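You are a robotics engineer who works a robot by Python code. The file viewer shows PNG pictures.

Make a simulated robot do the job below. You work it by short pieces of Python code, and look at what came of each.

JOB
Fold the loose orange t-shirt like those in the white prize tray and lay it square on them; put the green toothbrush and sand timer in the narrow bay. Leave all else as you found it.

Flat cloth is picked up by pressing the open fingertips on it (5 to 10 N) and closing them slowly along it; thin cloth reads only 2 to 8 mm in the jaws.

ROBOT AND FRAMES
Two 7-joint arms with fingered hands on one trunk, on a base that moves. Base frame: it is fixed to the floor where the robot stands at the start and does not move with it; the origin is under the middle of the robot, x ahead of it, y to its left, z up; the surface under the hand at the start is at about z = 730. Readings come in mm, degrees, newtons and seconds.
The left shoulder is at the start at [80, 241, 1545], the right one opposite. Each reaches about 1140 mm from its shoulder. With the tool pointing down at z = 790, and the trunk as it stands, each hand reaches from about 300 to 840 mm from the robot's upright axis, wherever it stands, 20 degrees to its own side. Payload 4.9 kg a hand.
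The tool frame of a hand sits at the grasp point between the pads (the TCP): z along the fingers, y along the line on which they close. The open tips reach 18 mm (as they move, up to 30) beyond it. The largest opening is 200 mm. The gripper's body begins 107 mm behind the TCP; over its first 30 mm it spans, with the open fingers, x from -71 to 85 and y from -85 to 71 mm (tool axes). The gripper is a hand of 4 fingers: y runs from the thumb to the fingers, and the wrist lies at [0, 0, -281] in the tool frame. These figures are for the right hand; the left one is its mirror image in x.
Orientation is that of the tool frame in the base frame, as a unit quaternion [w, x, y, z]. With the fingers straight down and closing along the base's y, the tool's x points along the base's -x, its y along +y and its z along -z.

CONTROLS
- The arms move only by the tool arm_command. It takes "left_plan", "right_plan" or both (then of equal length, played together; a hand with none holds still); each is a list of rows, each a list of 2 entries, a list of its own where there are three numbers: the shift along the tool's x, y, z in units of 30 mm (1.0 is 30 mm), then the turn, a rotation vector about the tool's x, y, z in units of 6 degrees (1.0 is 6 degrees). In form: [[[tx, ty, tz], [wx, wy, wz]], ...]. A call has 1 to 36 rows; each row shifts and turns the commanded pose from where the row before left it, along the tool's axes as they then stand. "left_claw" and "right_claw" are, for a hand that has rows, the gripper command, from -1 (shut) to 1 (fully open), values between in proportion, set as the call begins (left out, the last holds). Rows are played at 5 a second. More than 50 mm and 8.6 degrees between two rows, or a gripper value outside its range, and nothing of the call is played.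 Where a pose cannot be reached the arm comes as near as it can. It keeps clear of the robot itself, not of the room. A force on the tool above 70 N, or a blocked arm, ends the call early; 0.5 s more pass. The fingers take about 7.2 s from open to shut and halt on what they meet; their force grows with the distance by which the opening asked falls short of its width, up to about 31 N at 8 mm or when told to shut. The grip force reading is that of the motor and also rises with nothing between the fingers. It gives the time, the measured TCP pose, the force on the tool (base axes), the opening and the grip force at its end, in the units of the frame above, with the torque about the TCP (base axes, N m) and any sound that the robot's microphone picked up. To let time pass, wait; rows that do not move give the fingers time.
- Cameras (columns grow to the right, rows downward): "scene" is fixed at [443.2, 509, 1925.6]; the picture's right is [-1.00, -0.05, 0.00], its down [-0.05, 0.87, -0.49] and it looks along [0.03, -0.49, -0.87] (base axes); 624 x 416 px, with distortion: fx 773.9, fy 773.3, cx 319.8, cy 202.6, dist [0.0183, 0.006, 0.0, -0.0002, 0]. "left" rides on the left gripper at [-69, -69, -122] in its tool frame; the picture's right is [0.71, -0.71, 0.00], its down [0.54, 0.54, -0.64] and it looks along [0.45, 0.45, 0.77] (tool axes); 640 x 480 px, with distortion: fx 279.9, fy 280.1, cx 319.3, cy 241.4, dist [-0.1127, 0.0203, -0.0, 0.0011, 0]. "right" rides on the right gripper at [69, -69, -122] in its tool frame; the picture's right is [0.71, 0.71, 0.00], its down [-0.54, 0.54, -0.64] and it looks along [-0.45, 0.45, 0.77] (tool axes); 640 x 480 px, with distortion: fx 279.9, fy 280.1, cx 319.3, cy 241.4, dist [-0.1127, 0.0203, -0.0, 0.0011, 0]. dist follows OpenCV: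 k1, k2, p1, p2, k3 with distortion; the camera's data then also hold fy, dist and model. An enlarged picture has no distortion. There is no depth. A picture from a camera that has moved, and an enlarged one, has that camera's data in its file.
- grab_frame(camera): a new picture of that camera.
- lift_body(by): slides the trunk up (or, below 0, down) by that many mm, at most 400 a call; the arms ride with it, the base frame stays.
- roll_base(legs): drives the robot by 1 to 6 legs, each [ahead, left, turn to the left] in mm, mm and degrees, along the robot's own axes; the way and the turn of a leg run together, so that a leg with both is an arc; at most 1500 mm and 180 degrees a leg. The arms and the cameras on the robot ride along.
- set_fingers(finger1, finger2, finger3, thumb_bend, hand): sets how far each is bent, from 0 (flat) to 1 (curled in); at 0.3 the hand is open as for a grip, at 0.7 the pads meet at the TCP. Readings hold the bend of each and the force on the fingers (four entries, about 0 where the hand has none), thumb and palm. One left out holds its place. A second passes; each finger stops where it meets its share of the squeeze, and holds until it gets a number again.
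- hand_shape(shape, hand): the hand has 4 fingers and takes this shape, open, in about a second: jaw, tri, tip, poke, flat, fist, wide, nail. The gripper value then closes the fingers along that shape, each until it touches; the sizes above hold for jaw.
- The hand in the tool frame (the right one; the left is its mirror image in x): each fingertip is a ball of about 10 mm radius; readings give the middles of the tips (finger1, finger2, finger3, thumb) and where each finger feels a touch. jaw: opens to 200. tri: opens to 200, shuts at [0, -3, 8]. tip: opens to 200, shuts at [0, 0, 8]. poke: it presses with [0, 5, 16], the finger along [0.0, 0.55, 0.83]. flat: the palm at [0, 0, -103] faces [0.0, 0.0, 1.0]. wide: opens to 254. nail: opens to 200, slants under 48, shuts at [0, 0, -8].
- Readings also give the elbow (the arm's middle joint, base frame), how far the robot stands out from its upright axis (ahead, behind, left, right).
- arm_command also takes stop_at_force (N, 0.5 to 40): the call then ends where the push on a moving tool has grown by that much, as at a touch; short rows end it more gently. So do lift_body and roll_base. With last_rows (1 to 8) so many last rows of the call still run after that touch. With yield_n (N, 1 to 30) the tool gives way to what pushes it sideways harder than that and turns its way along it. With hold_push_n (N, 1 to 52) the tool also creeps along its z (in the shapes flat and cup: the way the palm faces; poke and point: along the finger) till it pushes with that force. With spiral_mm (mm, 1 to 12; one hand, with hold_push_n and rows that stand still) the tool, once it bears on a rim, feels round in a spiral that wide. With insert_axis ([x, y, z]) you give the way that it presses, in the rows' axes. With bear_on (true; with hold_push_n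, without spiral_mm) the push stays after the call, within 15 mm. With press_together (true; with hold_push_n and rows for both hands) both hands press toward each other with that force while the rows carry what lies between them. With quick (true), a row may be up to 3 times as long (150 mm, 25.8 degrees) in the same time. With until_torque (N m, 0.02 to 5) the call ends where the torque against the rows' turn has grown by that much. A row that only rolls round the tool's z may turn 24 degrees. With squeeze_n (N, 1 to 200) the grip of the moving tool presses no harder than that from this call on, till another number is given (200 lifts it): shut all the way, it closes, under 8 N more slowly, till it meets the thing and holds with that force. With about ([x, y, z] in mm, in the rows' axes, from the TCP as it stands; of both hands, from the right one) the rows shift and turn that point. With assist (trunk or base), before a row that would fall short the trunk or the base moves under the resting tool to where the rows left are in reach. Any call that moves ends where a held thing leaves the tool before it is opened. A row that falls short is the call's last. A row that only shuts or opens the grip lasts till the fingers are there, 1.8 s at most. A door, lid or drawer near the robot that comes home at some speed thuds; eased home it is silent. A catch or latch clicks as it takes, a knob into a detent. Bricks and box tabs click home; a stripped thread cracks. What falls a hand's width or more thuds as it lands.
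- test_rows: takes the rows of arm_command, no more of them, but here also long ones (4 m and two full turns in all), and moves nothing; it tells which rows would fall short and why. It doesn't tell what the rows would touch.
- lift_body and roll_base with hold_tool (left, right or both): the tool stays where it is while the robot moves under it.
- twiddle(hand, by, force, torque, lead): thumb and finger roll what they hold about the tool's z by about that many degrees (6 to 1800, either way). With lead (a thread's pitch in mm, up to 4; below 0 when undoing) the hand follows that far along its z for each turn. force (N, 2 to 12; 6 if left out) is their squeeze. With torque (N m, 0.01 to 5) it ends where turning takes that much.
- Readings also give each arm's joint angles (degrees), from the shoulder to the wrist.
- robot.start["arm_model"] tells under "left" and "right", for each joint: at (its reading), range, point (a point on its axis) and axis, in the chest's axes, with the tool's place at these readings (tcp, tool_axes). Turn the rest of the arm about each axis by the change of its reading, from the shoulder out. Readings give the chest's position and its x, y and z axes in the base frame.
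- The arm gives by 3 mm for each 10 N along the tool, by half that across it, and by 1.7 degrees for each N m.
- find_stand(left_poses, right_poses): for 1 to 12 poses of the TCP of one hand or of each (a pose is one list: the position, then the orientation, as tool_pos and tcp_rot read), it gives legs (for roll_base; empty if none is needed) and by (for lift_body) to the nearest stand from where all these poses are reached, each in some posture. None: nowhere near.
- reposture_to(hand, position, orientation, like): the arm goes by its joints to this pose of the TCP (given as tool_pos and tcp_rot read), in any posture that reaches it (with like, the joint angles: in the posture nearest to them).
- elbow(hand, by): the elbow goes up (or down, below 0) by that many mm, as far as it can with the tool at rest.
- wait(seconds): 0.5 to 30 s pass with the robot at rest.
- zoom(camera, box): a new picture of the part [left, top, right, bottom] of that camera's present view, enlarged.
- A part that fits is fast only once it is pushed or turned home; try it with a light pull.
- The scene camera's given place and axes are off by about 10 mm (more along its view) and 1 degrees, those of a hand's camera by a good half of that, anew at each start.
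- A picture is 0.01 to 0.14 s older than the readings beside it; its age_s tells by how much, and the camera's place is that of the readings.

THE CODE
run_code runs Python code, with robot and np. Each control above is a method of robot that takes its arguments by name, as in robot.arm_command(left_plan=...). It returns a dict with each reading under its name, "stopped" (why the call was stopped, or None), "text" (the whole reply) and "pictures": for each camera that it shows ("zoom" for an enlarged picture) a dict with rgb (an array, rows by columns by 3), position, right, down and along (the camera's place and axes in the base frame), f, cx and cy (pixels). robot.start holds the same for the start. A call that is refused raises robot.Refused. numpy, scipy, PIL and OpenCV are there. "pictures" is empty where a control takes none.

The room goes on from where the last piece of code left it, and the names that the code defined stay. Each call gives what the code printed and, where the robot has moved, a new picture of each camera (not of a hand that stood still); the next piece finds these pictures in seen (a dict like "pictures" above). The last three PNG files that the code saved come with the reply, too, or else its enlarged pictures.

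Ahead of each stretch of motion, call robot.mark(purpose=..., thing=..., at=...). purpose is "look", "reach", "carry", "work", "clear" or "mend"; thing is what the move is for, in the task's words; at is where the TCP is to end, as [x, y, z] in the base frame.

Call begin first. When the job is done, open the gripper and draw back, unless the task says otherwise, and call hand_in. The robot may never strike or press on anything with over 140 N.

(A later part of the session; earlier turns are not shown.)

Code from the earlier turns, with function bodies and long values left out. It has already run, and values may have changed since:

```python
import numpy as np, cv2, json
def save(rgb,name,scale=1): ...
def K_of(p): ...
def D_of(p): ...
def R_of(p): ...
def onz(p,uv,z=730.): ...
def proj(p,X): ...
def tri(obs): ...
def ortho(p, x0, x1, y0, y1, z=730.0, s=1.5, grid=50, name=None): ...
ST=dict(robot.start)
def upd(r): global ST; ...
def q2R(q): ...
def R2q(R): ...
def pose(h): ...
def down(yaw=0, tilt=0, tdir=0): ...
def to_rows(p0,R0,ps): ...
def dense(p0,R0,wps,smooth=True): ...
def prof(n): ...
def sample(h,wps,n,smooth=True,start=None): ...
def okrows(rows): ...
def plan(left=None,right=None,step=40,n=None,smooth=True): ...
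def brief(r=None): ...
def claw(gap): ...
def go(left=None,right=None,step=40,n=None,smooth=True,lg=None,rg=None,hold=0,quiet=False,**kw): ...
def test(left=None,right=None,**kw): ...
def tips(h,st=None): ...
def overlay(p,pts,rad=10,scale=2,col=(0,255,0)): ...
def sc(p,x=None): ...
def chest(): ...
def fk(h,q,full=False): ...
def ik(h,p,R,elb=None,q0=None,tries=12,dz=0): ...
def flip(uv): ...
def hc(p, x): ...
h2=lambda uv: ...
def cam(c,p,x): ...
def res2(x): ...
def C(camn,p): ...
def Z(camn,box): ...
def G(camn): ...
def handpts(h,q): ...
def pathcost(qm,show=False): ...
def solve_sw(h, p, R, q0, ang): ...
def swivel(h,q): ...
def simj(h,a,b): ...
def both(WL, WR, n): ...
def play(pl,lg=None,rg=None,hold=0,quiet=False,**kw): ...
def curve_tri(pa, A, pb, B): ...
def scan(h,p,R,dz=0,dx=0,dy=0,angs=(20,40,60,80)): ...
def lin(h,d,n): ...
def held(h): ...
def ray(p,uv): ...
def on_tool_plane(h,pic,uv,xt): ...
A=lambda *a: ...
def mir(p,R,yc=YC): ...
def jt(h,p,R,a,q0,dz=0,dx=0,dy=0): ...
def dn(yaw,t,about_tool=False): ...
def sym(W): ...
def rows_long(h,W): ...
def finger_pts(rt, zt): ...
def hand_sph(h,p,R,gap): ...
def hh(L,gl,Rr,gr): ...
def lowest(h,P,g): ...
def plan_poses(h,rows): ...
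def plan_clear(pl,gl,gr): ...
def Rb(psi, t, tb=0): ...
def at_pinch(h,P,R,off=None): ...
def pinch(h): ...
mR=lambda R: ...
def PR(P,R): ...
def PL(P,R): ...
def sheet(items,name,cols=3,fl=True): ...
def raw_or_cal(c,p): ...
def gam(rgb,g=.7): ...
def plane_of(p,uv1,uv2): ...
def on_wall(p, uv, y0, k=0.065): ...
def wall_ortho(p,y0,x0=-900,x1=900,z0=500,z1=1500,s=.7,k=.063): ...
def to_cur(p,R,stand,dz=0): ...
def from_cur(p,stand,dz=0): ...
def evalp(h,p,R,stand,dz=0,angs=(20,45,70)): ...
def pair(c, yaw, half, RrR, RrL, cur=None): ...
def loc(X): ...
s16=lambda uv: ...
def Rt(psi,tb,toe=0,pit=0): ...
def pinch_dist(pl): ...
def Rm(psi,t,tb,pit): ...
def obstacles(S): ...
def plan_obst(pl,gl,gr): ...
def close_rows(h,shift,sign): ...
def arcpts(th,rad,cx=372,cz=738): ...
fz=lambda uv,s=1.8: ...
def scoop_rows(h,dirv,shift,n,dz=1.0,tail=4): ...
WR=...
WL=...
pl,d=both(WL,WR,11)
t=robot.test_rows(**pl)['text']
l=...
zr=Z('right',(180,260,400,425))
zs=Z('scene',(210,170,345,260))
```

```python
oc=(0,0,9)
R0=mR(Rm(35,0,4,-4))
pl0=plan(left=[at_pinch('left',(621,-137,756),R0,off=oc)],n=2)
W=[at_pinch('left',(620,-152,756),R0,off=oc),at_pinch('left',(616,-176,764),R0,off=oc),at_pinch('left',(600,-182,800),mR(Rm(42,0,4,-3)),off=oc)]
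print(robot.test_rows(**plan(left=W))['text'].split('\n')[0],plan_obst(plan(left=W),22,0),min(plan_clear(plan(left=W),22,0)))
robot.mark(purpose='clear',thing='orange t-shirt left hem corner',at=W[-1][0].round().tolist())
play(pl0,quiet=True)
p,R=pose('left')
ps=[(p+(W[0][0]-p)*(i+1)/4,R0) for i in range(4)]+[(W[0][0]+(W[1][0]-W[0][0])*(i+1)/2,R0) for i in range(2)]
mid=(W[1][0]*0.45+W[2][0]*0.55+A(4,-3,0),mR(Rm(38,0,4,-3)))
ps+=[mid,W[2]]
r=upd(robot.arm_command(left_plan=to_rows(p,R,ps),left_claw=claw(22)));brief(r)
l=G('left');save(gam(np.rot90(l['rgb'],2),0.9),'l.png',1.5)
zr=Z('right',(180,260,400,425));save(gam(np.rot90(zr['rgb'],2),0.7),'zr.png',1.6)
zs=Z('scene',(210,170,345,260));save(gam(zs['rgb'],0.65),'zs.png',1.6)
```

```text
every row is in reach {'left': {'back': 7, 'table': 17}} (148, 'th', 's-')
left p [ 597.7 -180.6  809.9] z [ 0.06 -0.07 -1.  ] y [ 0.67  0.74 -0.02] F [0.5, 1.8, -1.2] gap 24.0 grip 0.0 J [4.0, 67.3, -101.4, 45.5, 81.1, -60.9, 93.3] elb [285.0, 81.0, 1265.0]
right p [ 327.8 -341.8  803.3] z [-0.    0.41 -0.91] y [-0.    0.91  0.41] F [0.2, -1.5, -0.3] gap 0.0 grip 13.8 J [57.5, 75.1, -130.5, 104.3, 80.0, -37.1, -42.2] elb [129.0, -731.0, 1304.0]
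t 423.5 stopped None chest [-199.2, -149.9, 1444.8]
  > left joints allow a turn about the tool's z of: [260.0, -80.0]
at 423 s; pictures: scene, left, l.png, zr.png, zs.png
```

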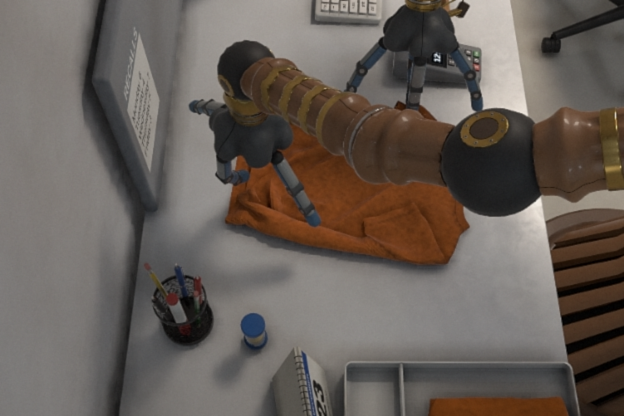

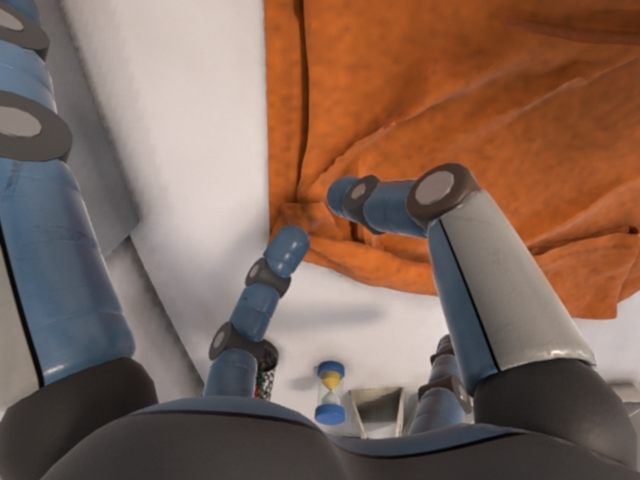

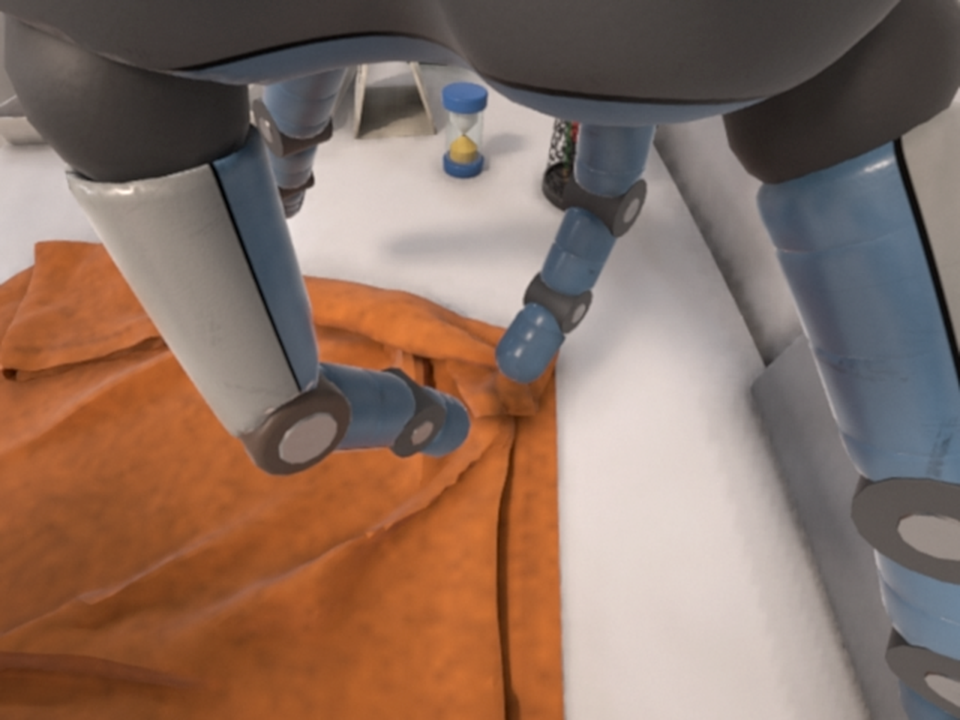

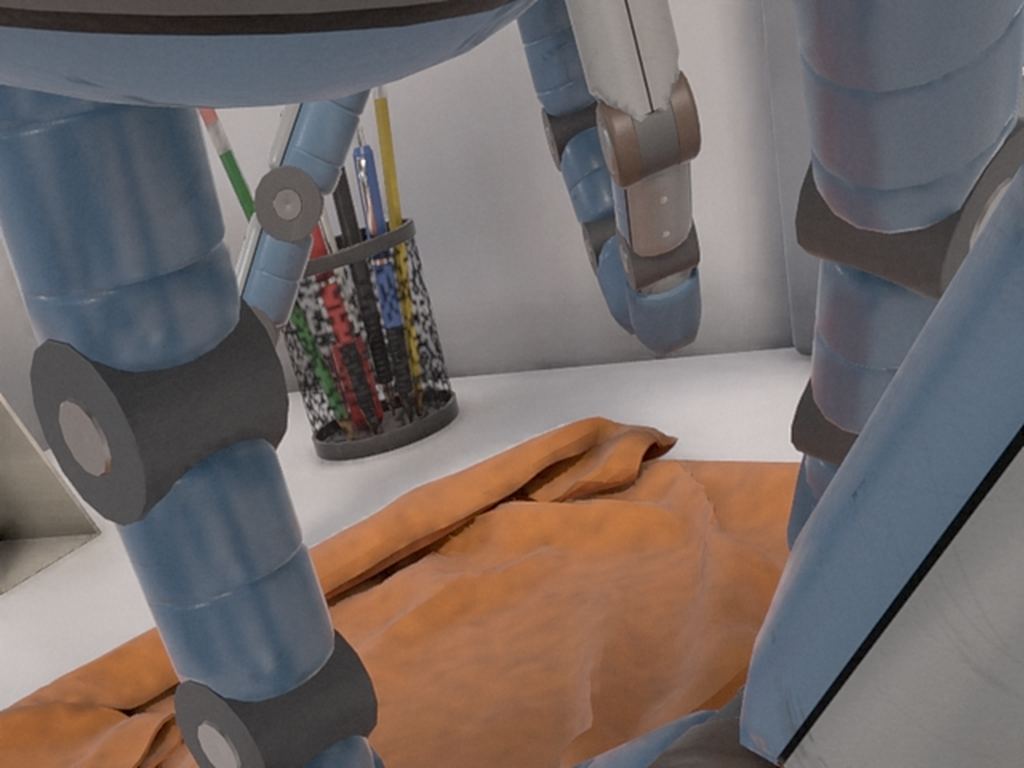

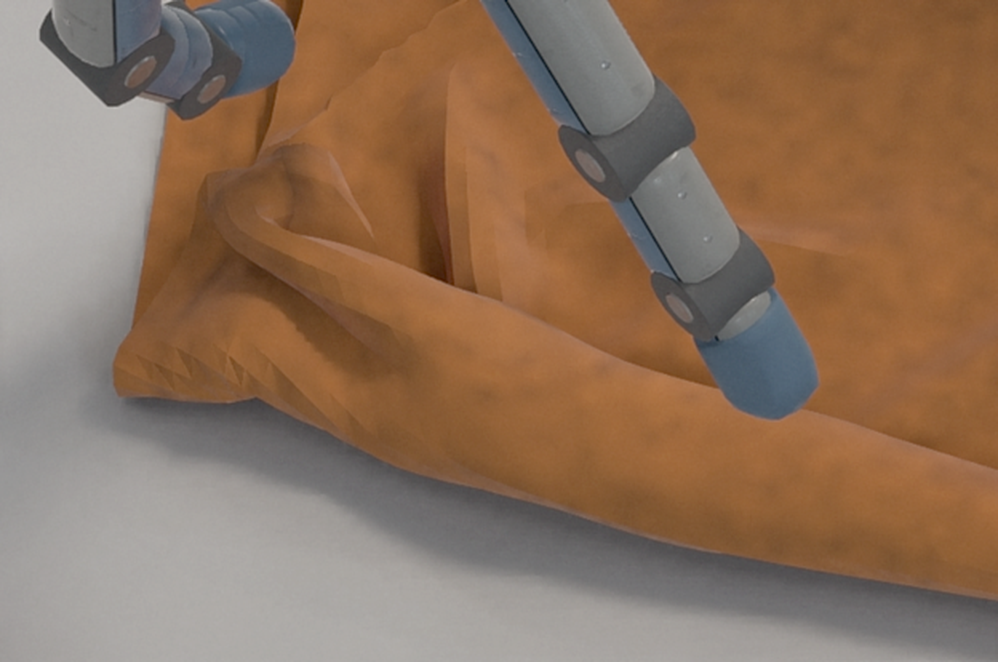

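```python
tipL=onz(l,[fz((6,372),1.5),fz((160,340),1.5),fz((36,242),1.5)],741);print(tipL.round())
oc=(0,0,8)
RAl=mR(Rb(180,0,2))
W=[at_pinch('left',(520,-140,818),mR(Rb(75,0,3)),off=oc),at_pinch('left',(420,-120,815),mR(Rb(135,0,3)),off=oc),at_pinch('left',(335,-143,785),RAl,off=oc)]
pl=plan(left=W,step=42)
print(len(pl['left_plan']),min(plan_clear(pl,40,0)),plan_obst(pl,40,0))
t=robot.test_rows(**pl)['text'];print(t)
for y in (-175,-200,-220):
  for tb in (0,10,20):
    print(y,tb,hh(at_pinch('left',(335,y,755),mR(Rb(180,0,tb)),off=oc),20,pose('right'),0),end=' | ')
if t.startswith('every row') and min(plan_clear(pl,40,0))[0]>15:
    robot.mark(purpose='reach',thing='orange t-shirt left sleeve',at=W[-1][0].round().tolist())
    play(pl,lg=40)
    l=G('left');zl=Z('left',(150,40,490,295))
    save(gam(np.rot90(zl['rgb'],2),0.9),'zl.png',1.6)
    save(gam(ortho(l,220,450,-290,-20,z=739,s=3.5,grid=20),0.9),'o.png')
    rr=G('right');save(gam(ortho(rr,220,450,-290,-20,z=739,s=3.5,grid=20),0.7),'o2.png')
```

```text
[[ 324. -156.  741.]
 [ 409. -125.  741.]
 [ 262.  -44.  741.]]
22 (58, 's-', 'f2') {'left': {'back': 44, 'table': 42}}
every row is in reach
left fingertips at the last pose, as now bent (base frame): [[189.0, -144.0, 808.0], [335.0, -165.0, 786.0], [481.0, -143.0, 806.0], [335.0, -123.0, 784.0]]
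-175 0 (52, 'f2', 'f2') | -175 10 (68, 'f2', 'f2') | -175 20 (79, 'f2', 'f2') | -200 0 (27, 'f2', 'f2') | -200 10 (44, 'f2', 'f2') | -200 20 (56, 'f2', 'f2') | -220 0 (8, 'f2', 'f2') | -220 10 (25, 'f2', 'f2') | -220 20 (38, 'f2', 'f2') | left p [ 335.8 -143.6  793.2] z [-0.01 -0.03 -1.  ] y [ 0.01 -1.    0.03] F [0.1, 0.7, -1.2] gap 40.0 grip 0.1 J [19.4, 76.2, -126.7, 97.5, 68.2, -55.1, -0.5] elb [289.0, 204.0, 1314.0]
right p [ 327.8 -342.1  803. ] z [-0.    0.41 -0.91] y [-0.    0.91  0.41] F [0.4, -0.4, -0.2] gap 0.0 grip 13.6 J [57.5, 75.2, -130.5, 104.3, 80.1, -37.1, -42.2] elb [129.0, -731.0, 1304.0]
t 428.9 stopped None chest [-199.7, -150.1, 1444.2]
  > left joints allow a turn about the tool's z of: [180.0, -220.0]
at 429 s; pictures: scene, left, zl.png, o.png, o2.png
```

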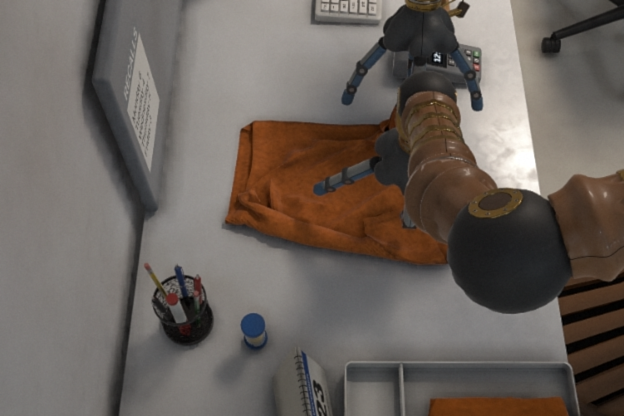

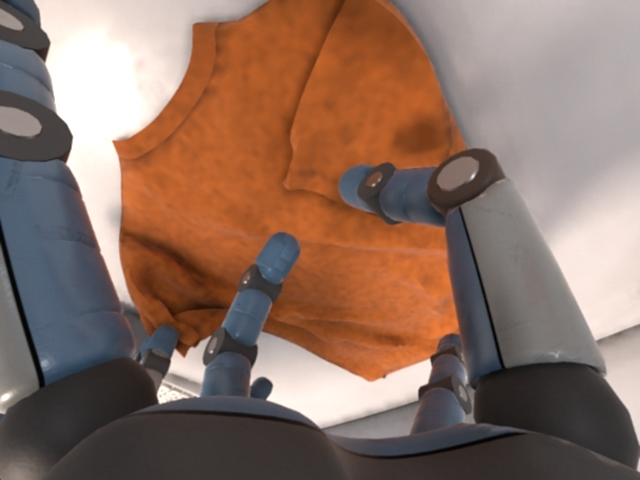

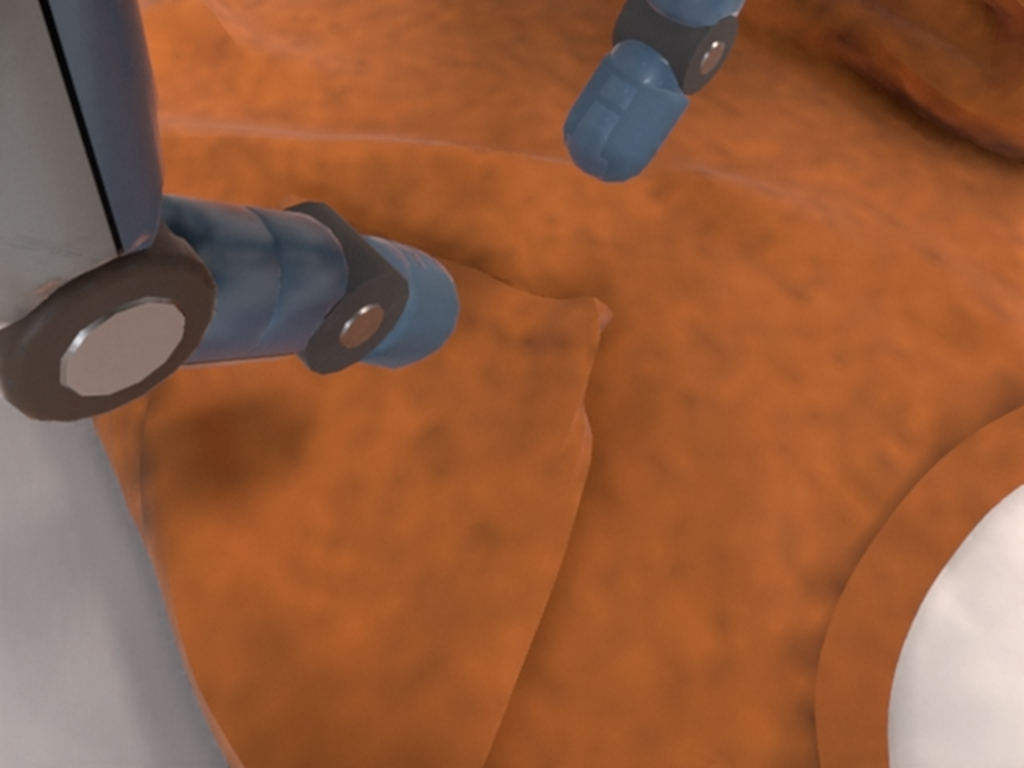

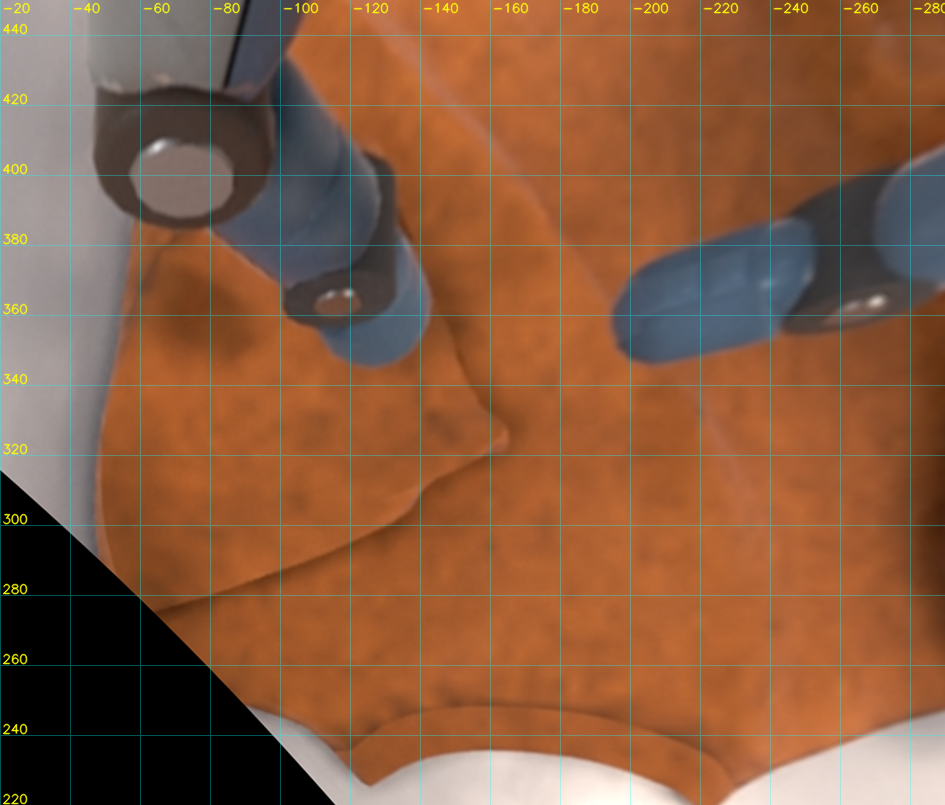

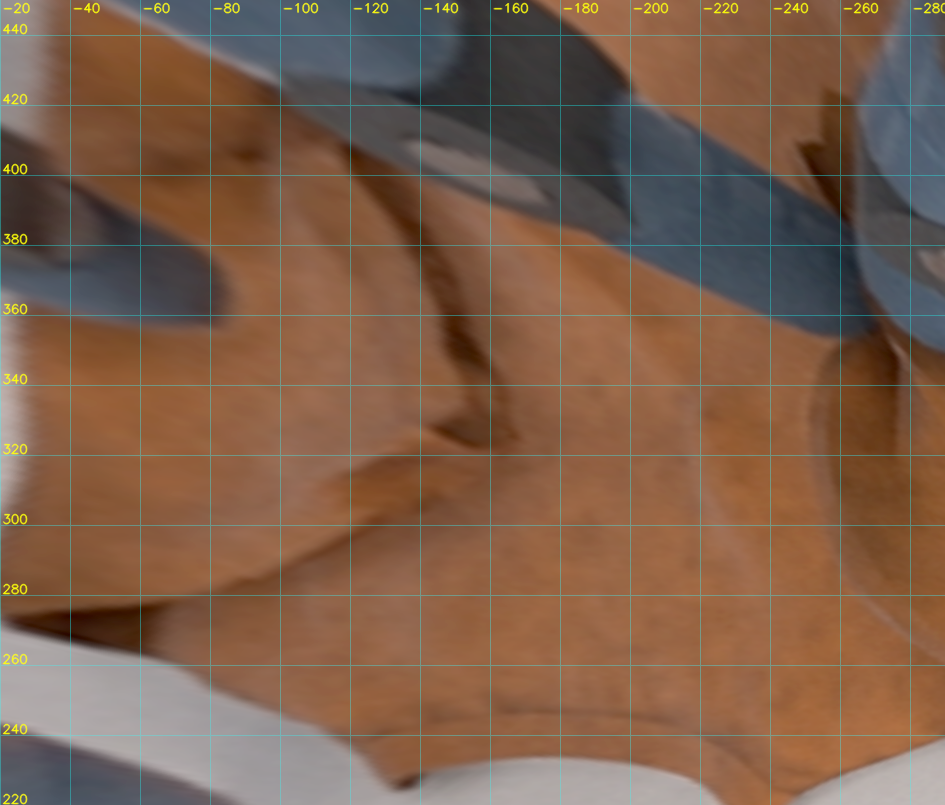

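```python
oc=(0,0,8)
RAl=mR(Rb(180,0,0))
W=[at_pinch('left',(336,-141,745),RAl,off=oc)]
go(left=W,n=4,quiet=True)
print(tips('left').round(1),ST['left_ft_force'])
zl=Z('left',(170,90,470,315));save(gam(np.rot90(zl['rgb'],2),0.9),'zl0.png',1.4)
r=upd(robot.arm_command(left_plan=scoop_rows('left',(0,1,0),17,7,dz=2.0),left_claw=-1,squeeze_n=14))
brief(r);print(held('left'),pinch('left').round(1))
zl=Z('left',(170,90,470,315));save(gam(np.rot90(zl['rgb'],2),0.9),'zl.png',1.4)
rr=G('right');save(gam(np.rot90(rr['rgb'],2),0.7),'r.png',1.6)
```

```text
[[ 189.2 -141.9  767.3]
 [ 335.4 -172.3  744.5]
 [ 481.5 -141.3  766.9]
 [ 335.4 -111.3  745.4]] [0.4, 0.0, 2.5]
left p [ 335.6 -124.8  755.6] z [ 0.01 -0.   -1.  ] y [-0. -1.  0.] F [0.3, 0.5, 0.8] gap 0.0 grip 13.5 J [19.1, 73.6, -129.2, 94.0, 65.9, -54.0, -1.4] elb [282.0, 201.0, 1294.0]
right p [ 327.8 -342.   803. ] z [-0.    0.41 -0.91] y [-0.    0.91  0.41] F [0.5, -0.4, -0.6] gap 0.0 grip 14.2 J [57.5, 75.1, -130.5, 104.2, 80.1, -37.1, -42.3] elb [129.0, -731.0, 1304.0]
t 432.8 stopped None chest [-199.8, -150.1, 1444.8]
  > left joints allow a turn about the tool's z of: [170.0, -220.0]
(18.3, [0.0, 7.0, 11.0], [0.0, -12.0, 12.0], 13.5) [ 335.8 -122.3  744.2]
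at 433 s; pictures: scene, left, zl0.png, zl.png, r.png
```

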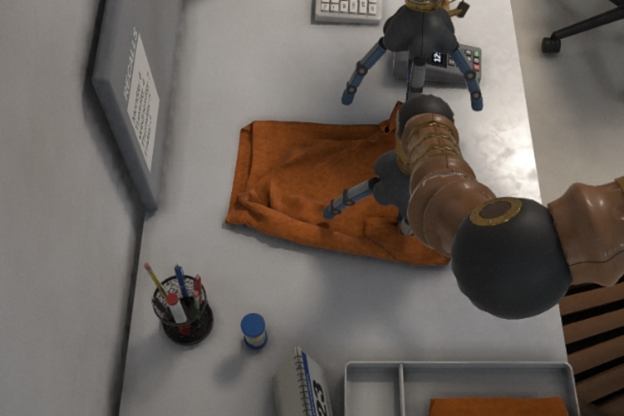

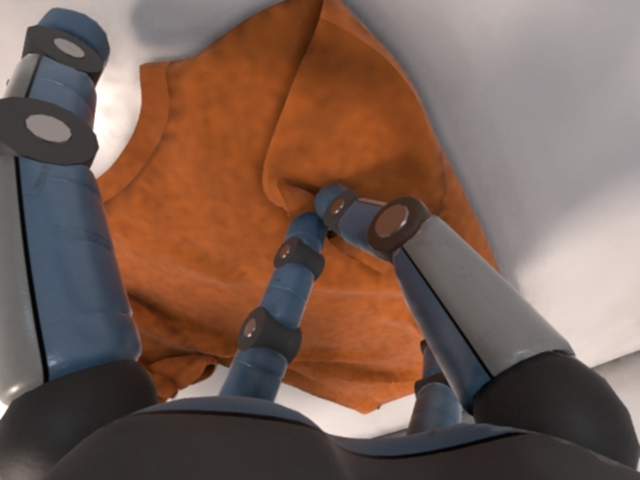

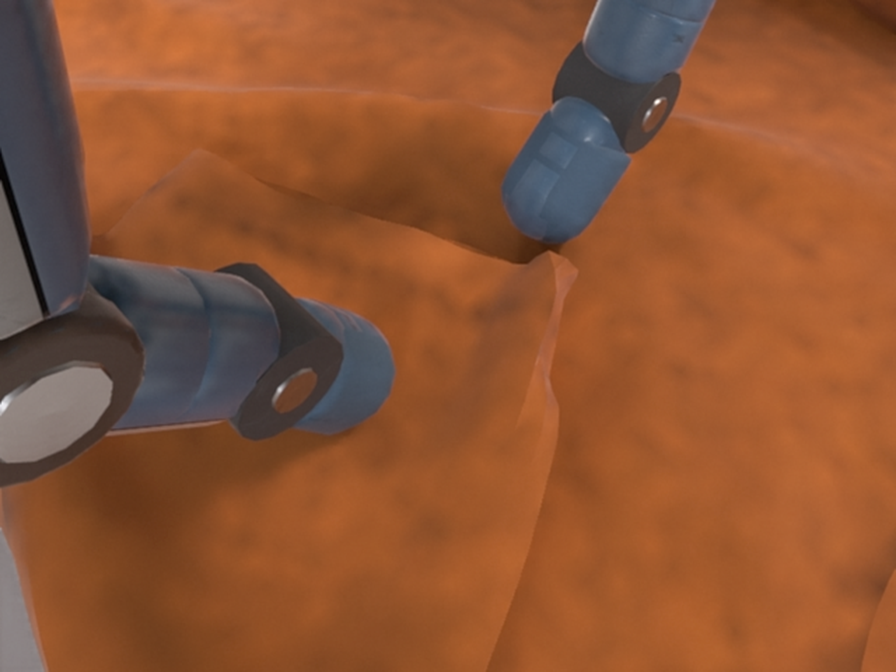

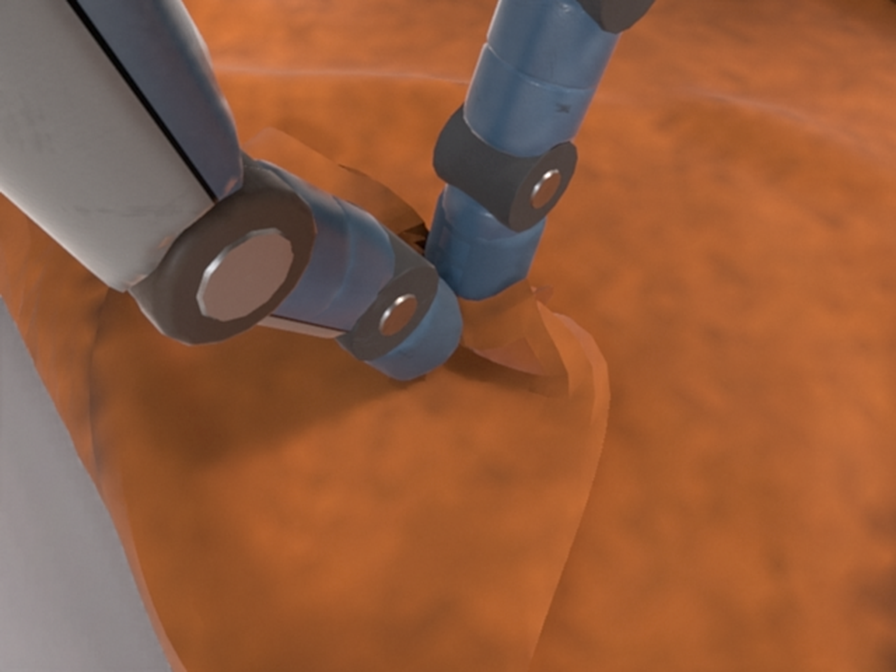

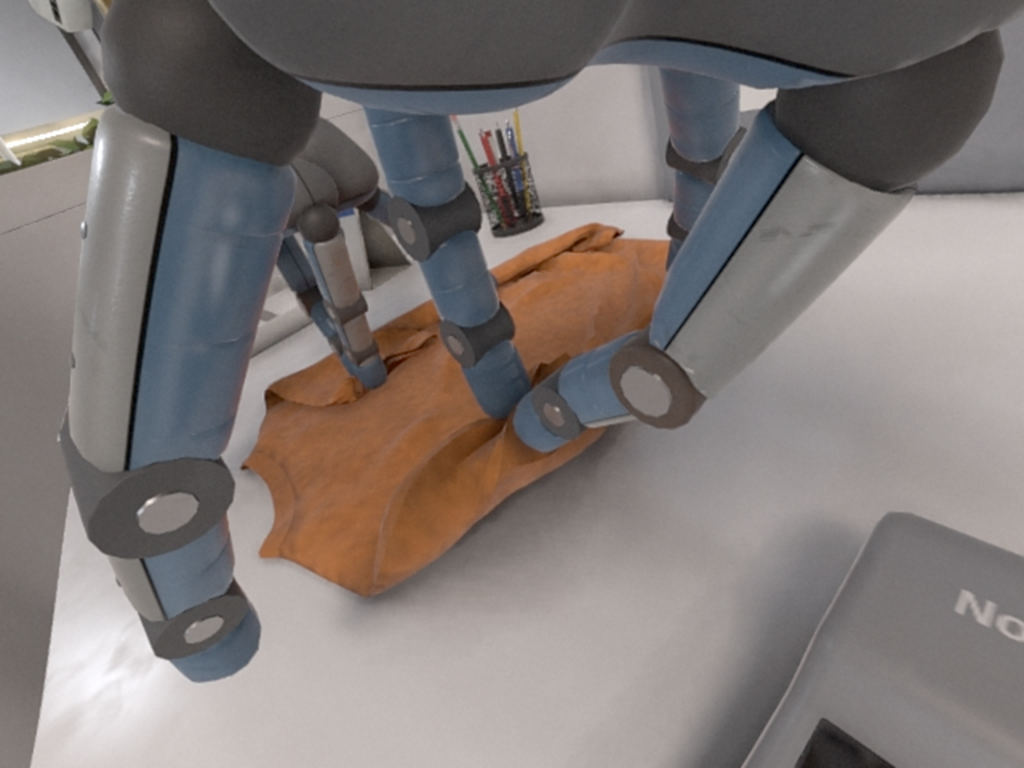

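```python
W=[at_pinch('left',(336,-130,768),mR(Rb(180,0,2))),at_pinch('left',(339,-165,778),mR(Rb(180,0,6))),at_pinch('left',(342,-197,760),mR(Rb(180,0,10)))]
pl=plan(left=W,n=10)
print(min(plan_clear(pl,0,0)))
robot.mark(purpose='work',thing='orange t-shirt left sleeve',at=W[-1][0].round().tolist())
play(pl);print(held('left'),held('right'))
s=Z('scene',(220,90,520,290));l=G('left');rr=G('right')
save(gam(ortho(s,170,670,-400,40,z=740,s=2,grid=50),0.7),'o.png')
save(gam(ortho(l,180,480,-300,-20,z=740,s=3.2,grid=20),0.9),'o2.png')
save(gam(np.rot90(rr['rgb'],2),0.7),'r.png',1.6)
```

```text
(48, 'f2', 'f2')
left p [ 342.  -197.4  770.5] z [-0.01 -0.17 -0.98] y [-0.   -0.98  0.17] F [-0.8, 1.3, 1.4] gap 0.0 grip 14.2 J [18.6, 71.2, -124.3, 92.3, 67.4, -48.7, -4.5] elb [278.0, 194.0, 1278.0]
right p [ 327.9 -342.1  803. ] z [-0.    0.41 -0.91] y [-0.    0.91  0.41] F [-0.4, -0.2, -0.8] gap 0.0 grip 13.7 J [57.5, 75.2, -130.5, 104.3, 80.0, -37.1, -42.2] elb [129.0, -731.0, 1304.0]
t 435.2 stopped None chest [-199.6, -150.3, 1444.1]
  > left joints allow a turn about the tool's z of: [170.0, -220.0]
(18.3, [0.0, 7.0, 11.0], [0.0, -12.0, 12.0], 14.2) (19.5, [1.0, 10.0, 12.0], [-1.0, -9.0, 10.0], 13.7)
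at 436 s; pictures: scene, left, o.png, o2.png, r.png
```

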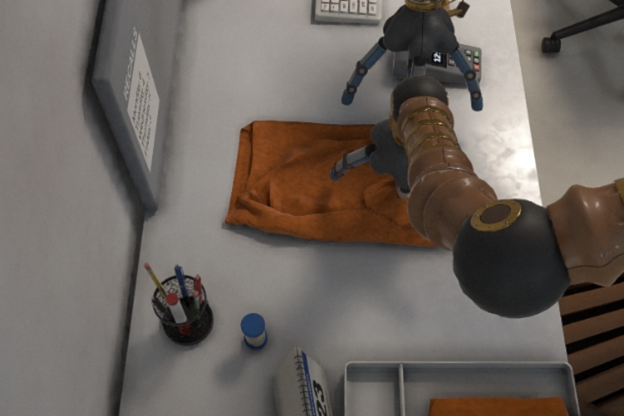

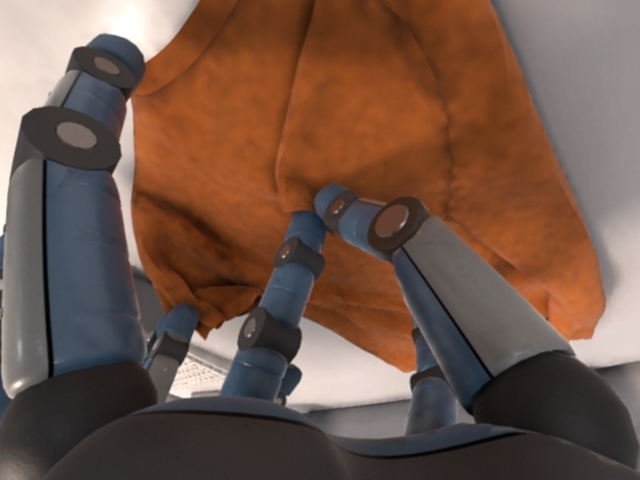

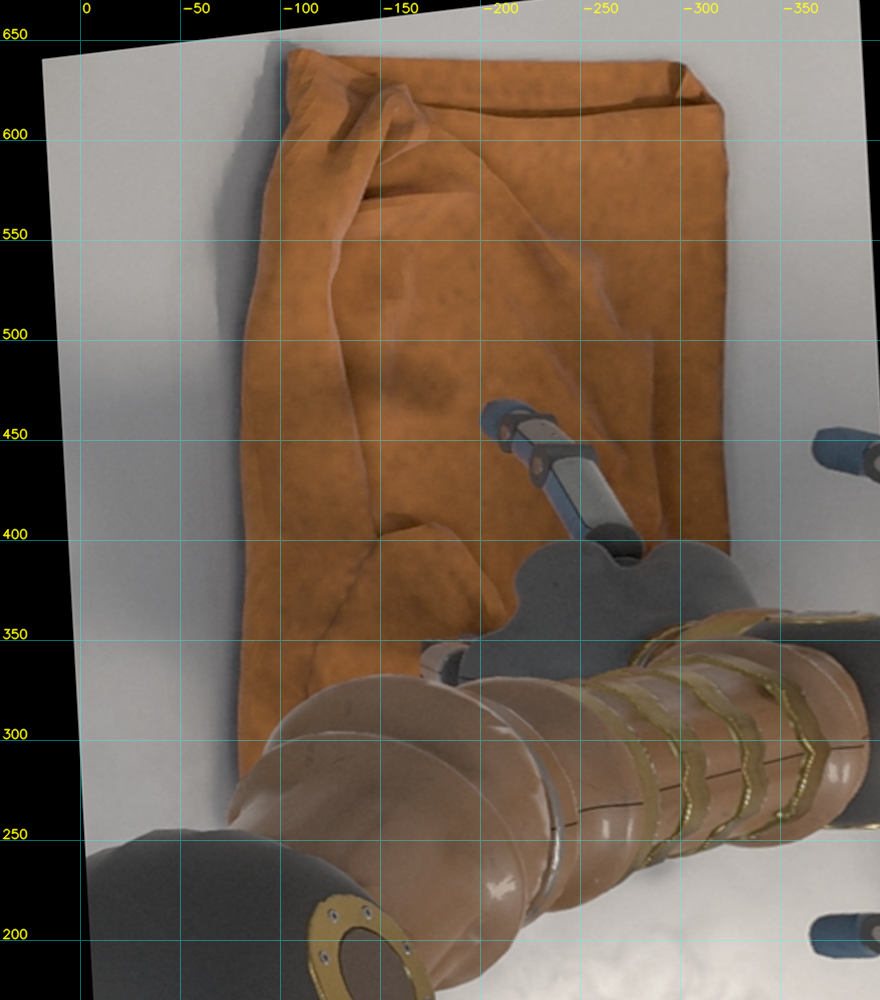

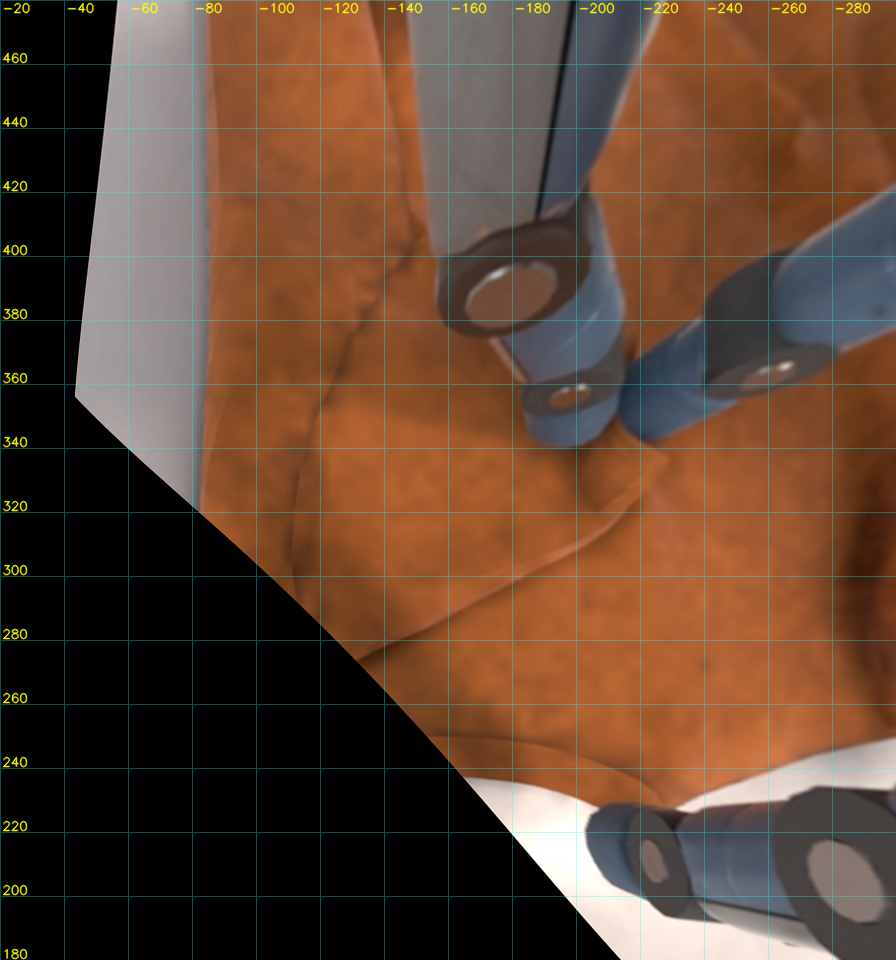

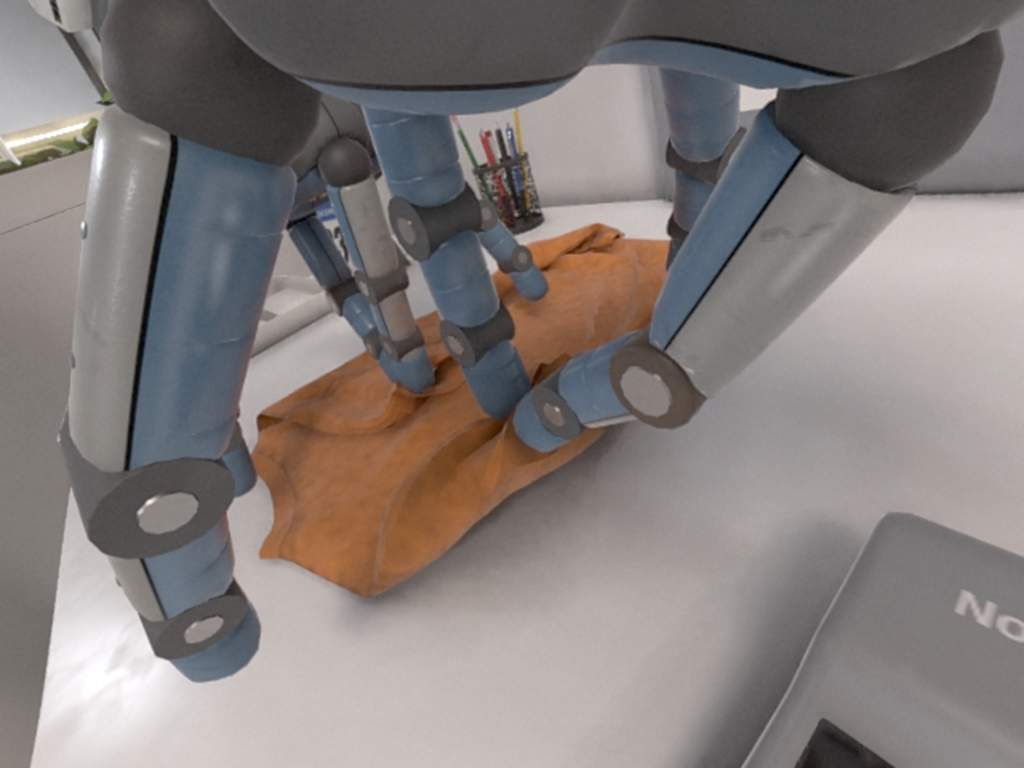

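```python
R0=mR(Rb(180,0,10));oc=(0,-2,11)
go(left=[at_pinch('left',(343,-211,752),R0)],n=3,quiet=True)
p,R=pose('left')
ps=[(p+A(0,-2.5*(i+1),0),R) for i in range(4)]+[(p+A(0,-13,8),R),(p+A(0,-12,26),R)]
ps+=[(p+A(-8,4,46),mR(Rb(179,0,11))),(p+A(-22,34,60),mR(Rb(177,0,13))),(p+A(-38,70,68),mR(Rb(175,0,15))),(p+A(-50,104,70),mR(Rb(173,0,17))),(p+A(-58,128,70),mR(Rb(172,0,18))),(p+A(-60,138,70),mR(Rb(172,0,18)))]
pl={'left_plan':to_rows(p,R,ps)}
print(min(plan_clear(pl,24,0)),plan_obst(pl,24,0),okrows(pl['left_plan']))
t=robot.test_rows(**pl)['text'];print(t)
if t.startswith('every row') and min(plan_clear(pl,24,0))[0]>5:
    robot.mark(purpose='clear',thing='orange t-shirt left sleeve',at=ps[-1][0].round().tolist())
    play(pl,lg=24)
    s=Z('scene',(220,90,520,290));l=G('left');rr=G('right')
    save(gam(ortho(s,170,670,-400,40,z=740,s=2,grid=50),0.7),'o.png')
    save(gam(ortho(l,180,480,-340,-20,z=740,s=3,grid=20),0.9),'o2.png')
    save(gam(np.rot90(rr['rgb'],2),0.7),'r.png',1.6)
```

```text
(15, 'f2', 'f2') {'left': {'table': 11}} True
every row is in reach
left fingertips at the last pose, as now bent (base frame): [[167.0, -92.0, 833.0], [283.0, -83.0, 825.0], [396.0, -60.0, 823.0], [280.0, -66.0, 819.0]]
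left p [281.7 -73.  833.8] z [ 0.   -0.31 -0.95] y [ 0.15 -0.94  0.31] F [-0.6, 0.5, 1.3] gap 25.0 grip 0.0 J [42.6, 77.5, -130.5, 114.7, 60.1, -42.6, 2.2] elb [212.0, 362.0, 1322.0]
right p [ 327.8 -341.6  802.9] z [-0.    0.41 -0.91] y [-0.    0.91  0.41] F [-0.6, -1.8, 0.2] gap 0.0 grip 13.9 J [57.5, 75.1, -130.5, 104.1, 80.2, -37.1, -42.4] elb [129.0, -731.0, 1304.0]
t 441.5 stopped None chest [-200.2, -149.0, 1444.6]
  > left joints allow a turn about the tool's z of: [200.0, -230.0]
at 442 s; pictures: scene, left, o.png, o2.png, r.png
```

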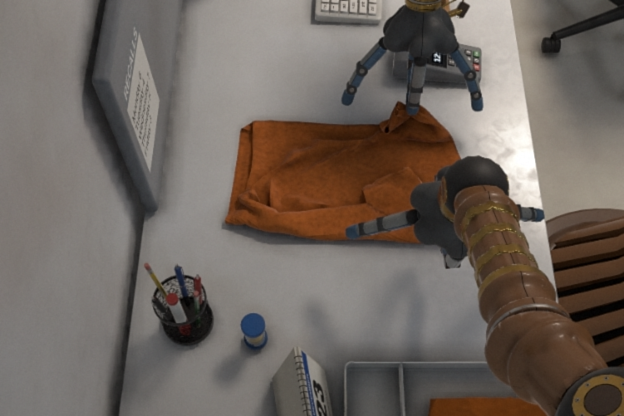

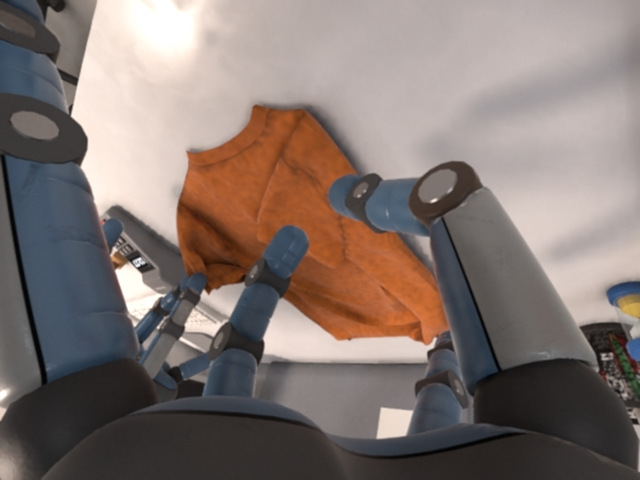

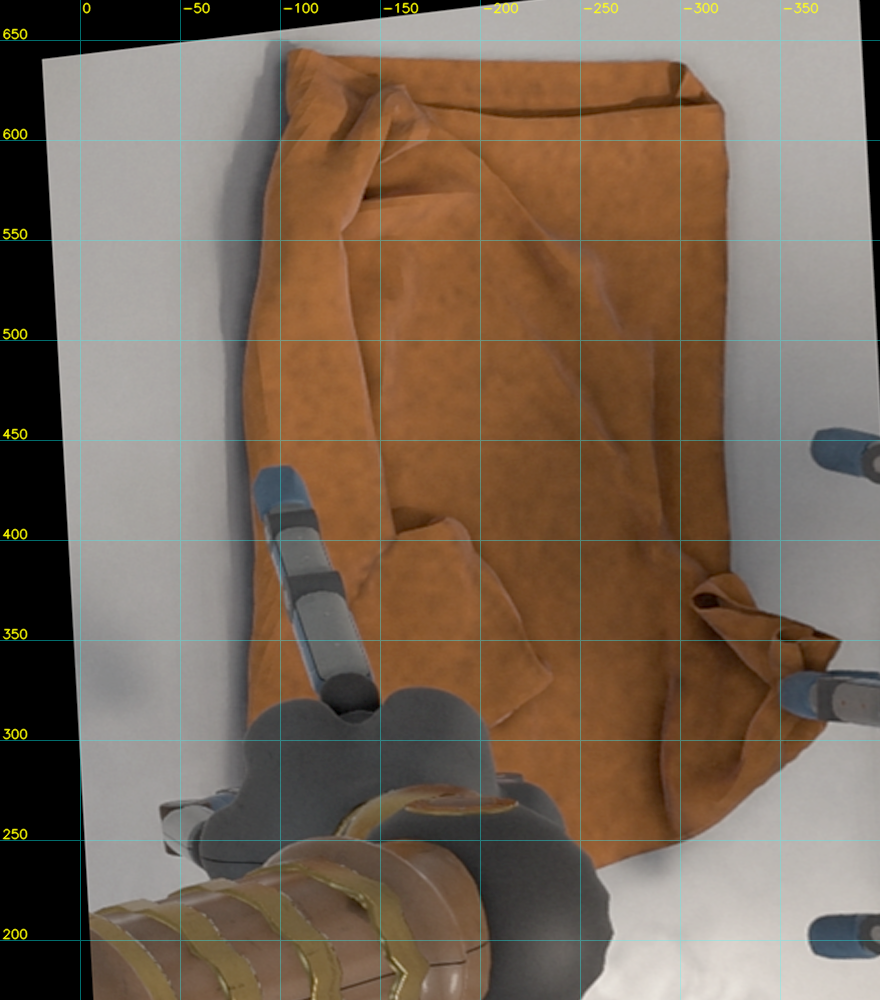

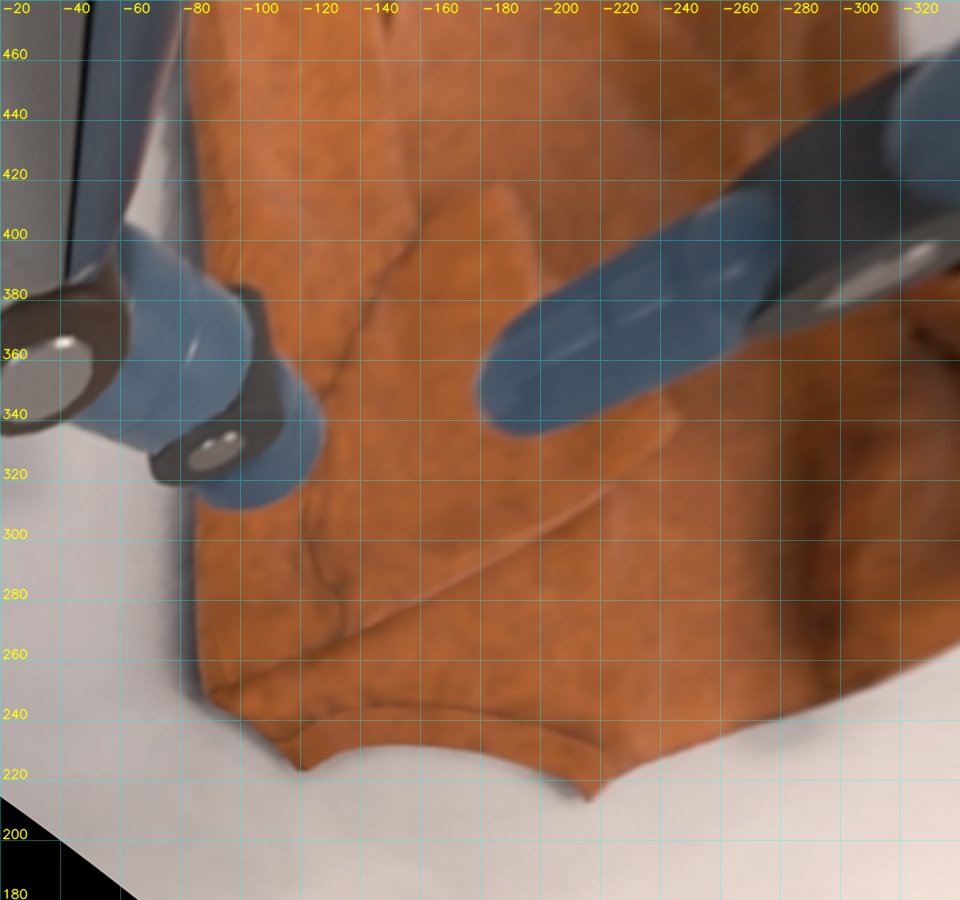

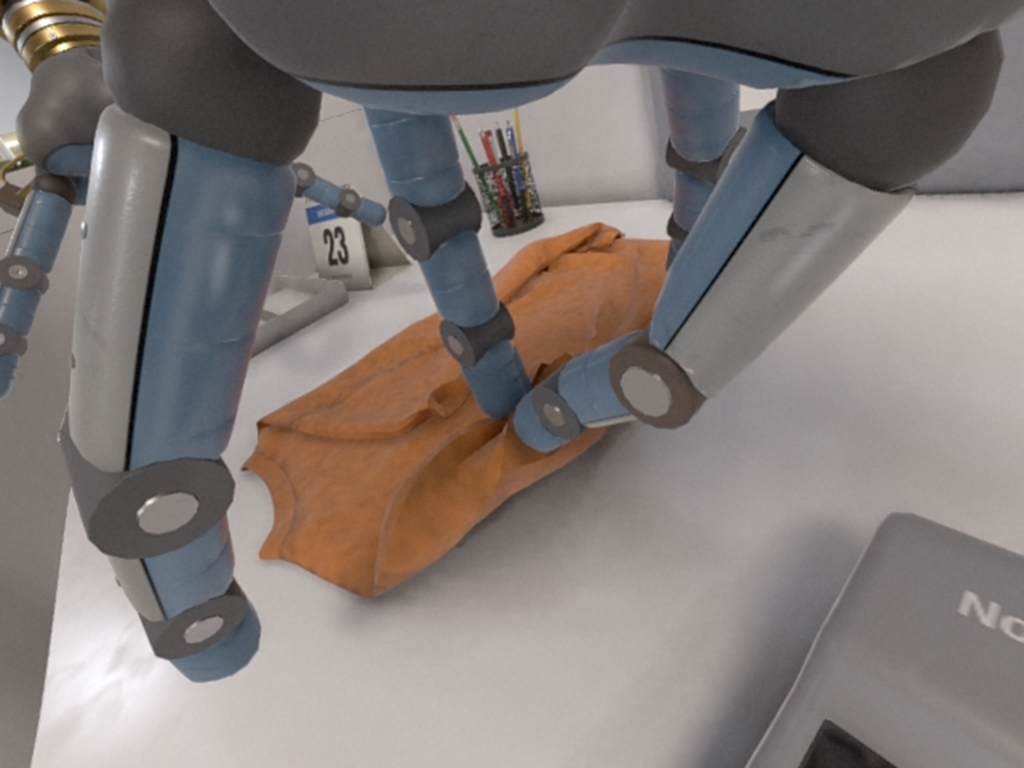

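```python
WR=[at_pinch('right',(326,-305,832),Rb(190,0,20)),at_pinch('right',(328,-250,845),Rb(203,0,14)),at_pinch('right',(332,-192,822),Rb(216,0,9)),at_pinch('right',(335,-156,768),Rb(226,0,6))]
for yl,zl_ in ((0,840),(20,850),(40,860)):
    pL,RL_=pose('left');e=A(268,yl,zl_)
    WL=[(pL+(e-pL)*f,RL_) for f in(.3,.65,.9,1)]
    pl,d=both(WL,WR,13)
    print(yl,min(plan_clear(pl,24,0)),plan_obst(pl,24,0),hh(WL[-1],24,at_pinch('right',(335,-125,775),Rb(226,0,6)),24),robot.test_rows(**pl)['text'].split('\n')[0])
```

```text
0 (60, 'f2', 'palm') {'left': {'table': 78}, 'right': {'term': 32, 'table': 23}} (31, 'f2', 'f2') every row is in reach
20 (80, 'f2', 'palm') {'left': {'table': 79}, 'right': {'term': 32, 'table': 23}} (50, 'f2', 'palm') every row is in reach
40 (100, 'f2', 'palm') {'left': {'table': 79}, 'right': {'term': 32, 'table': 23}} (69, 'f2', 'palm') every row is in reach
at 442 s; pictures: scene
```

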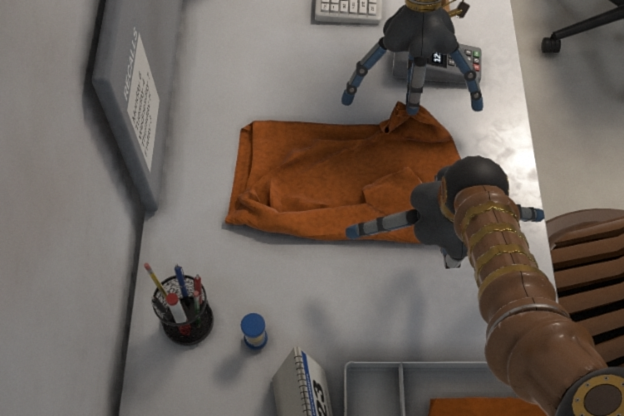

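```python
pL,RL_=pose('left');e=A(268,0,838)
WL=[(pL+(e-pL)*f,RL_) for f in(.3,.65,.9,1)]
pl,d=both(WL,WR,13)
robot.mark(purpose='work',thing='orange t-shirt right sleeve',at=WR[-1][0].round().tolist())
play(pl);print(held('right'))
s=Z('scene',(220,90,520,290));l=G('left');rr=G('right')
save(gam(ortho(s,170,670,-400,40,z=740,s=2,grid=50),0.7),'o.png')
save(gam(ortho(rr,180,480,-340,-20,z=740,s=3,grid=20),0.7),'o2.png')
save(gam(np.rot90(l['rgb'],2),0.9),'l.png',1.6)
```

```text
left p [ 2.689e+02 -5.000e-01  8.376e+02] z [-0.   -0.31 -0.95] y [ 0.15 -0.94  0.31] F [0.3, 0.2, 2.0] gap 25.0 grip 0.1 J [50.3, 81.4, -134.4, 117.6, 61.5, -39.1, -3.8] elb [176.0, 411.0, 1350.0]
right p [ 335.4 -156.6  779.1] z [-0.    0.1  -0.99] y [-0.72  0.69  0.07] F [-1.1, -2.4, 1.7] gap 0.0 grip 14.2 J [21.6, 75.5, -128.6, 97.2, 67.0, -49.5, -47.9] elb [283.0, -515.0, 1309.0]
t 445.2 stopped None chest [-199.6, -146.8, 1445.3]
  > left joints allow a turn about the tool's z of: [190.0, -230.0]
  > right joints allow a turn about the tool's z of: [270.0, -130.0]
(19.5, [1.0, 10.0, 12.0], [-1.0, -9.0, 10.0], 14.2)
at 445 s; pictures: scene, right, left, o.png, o2.png, l.png
```

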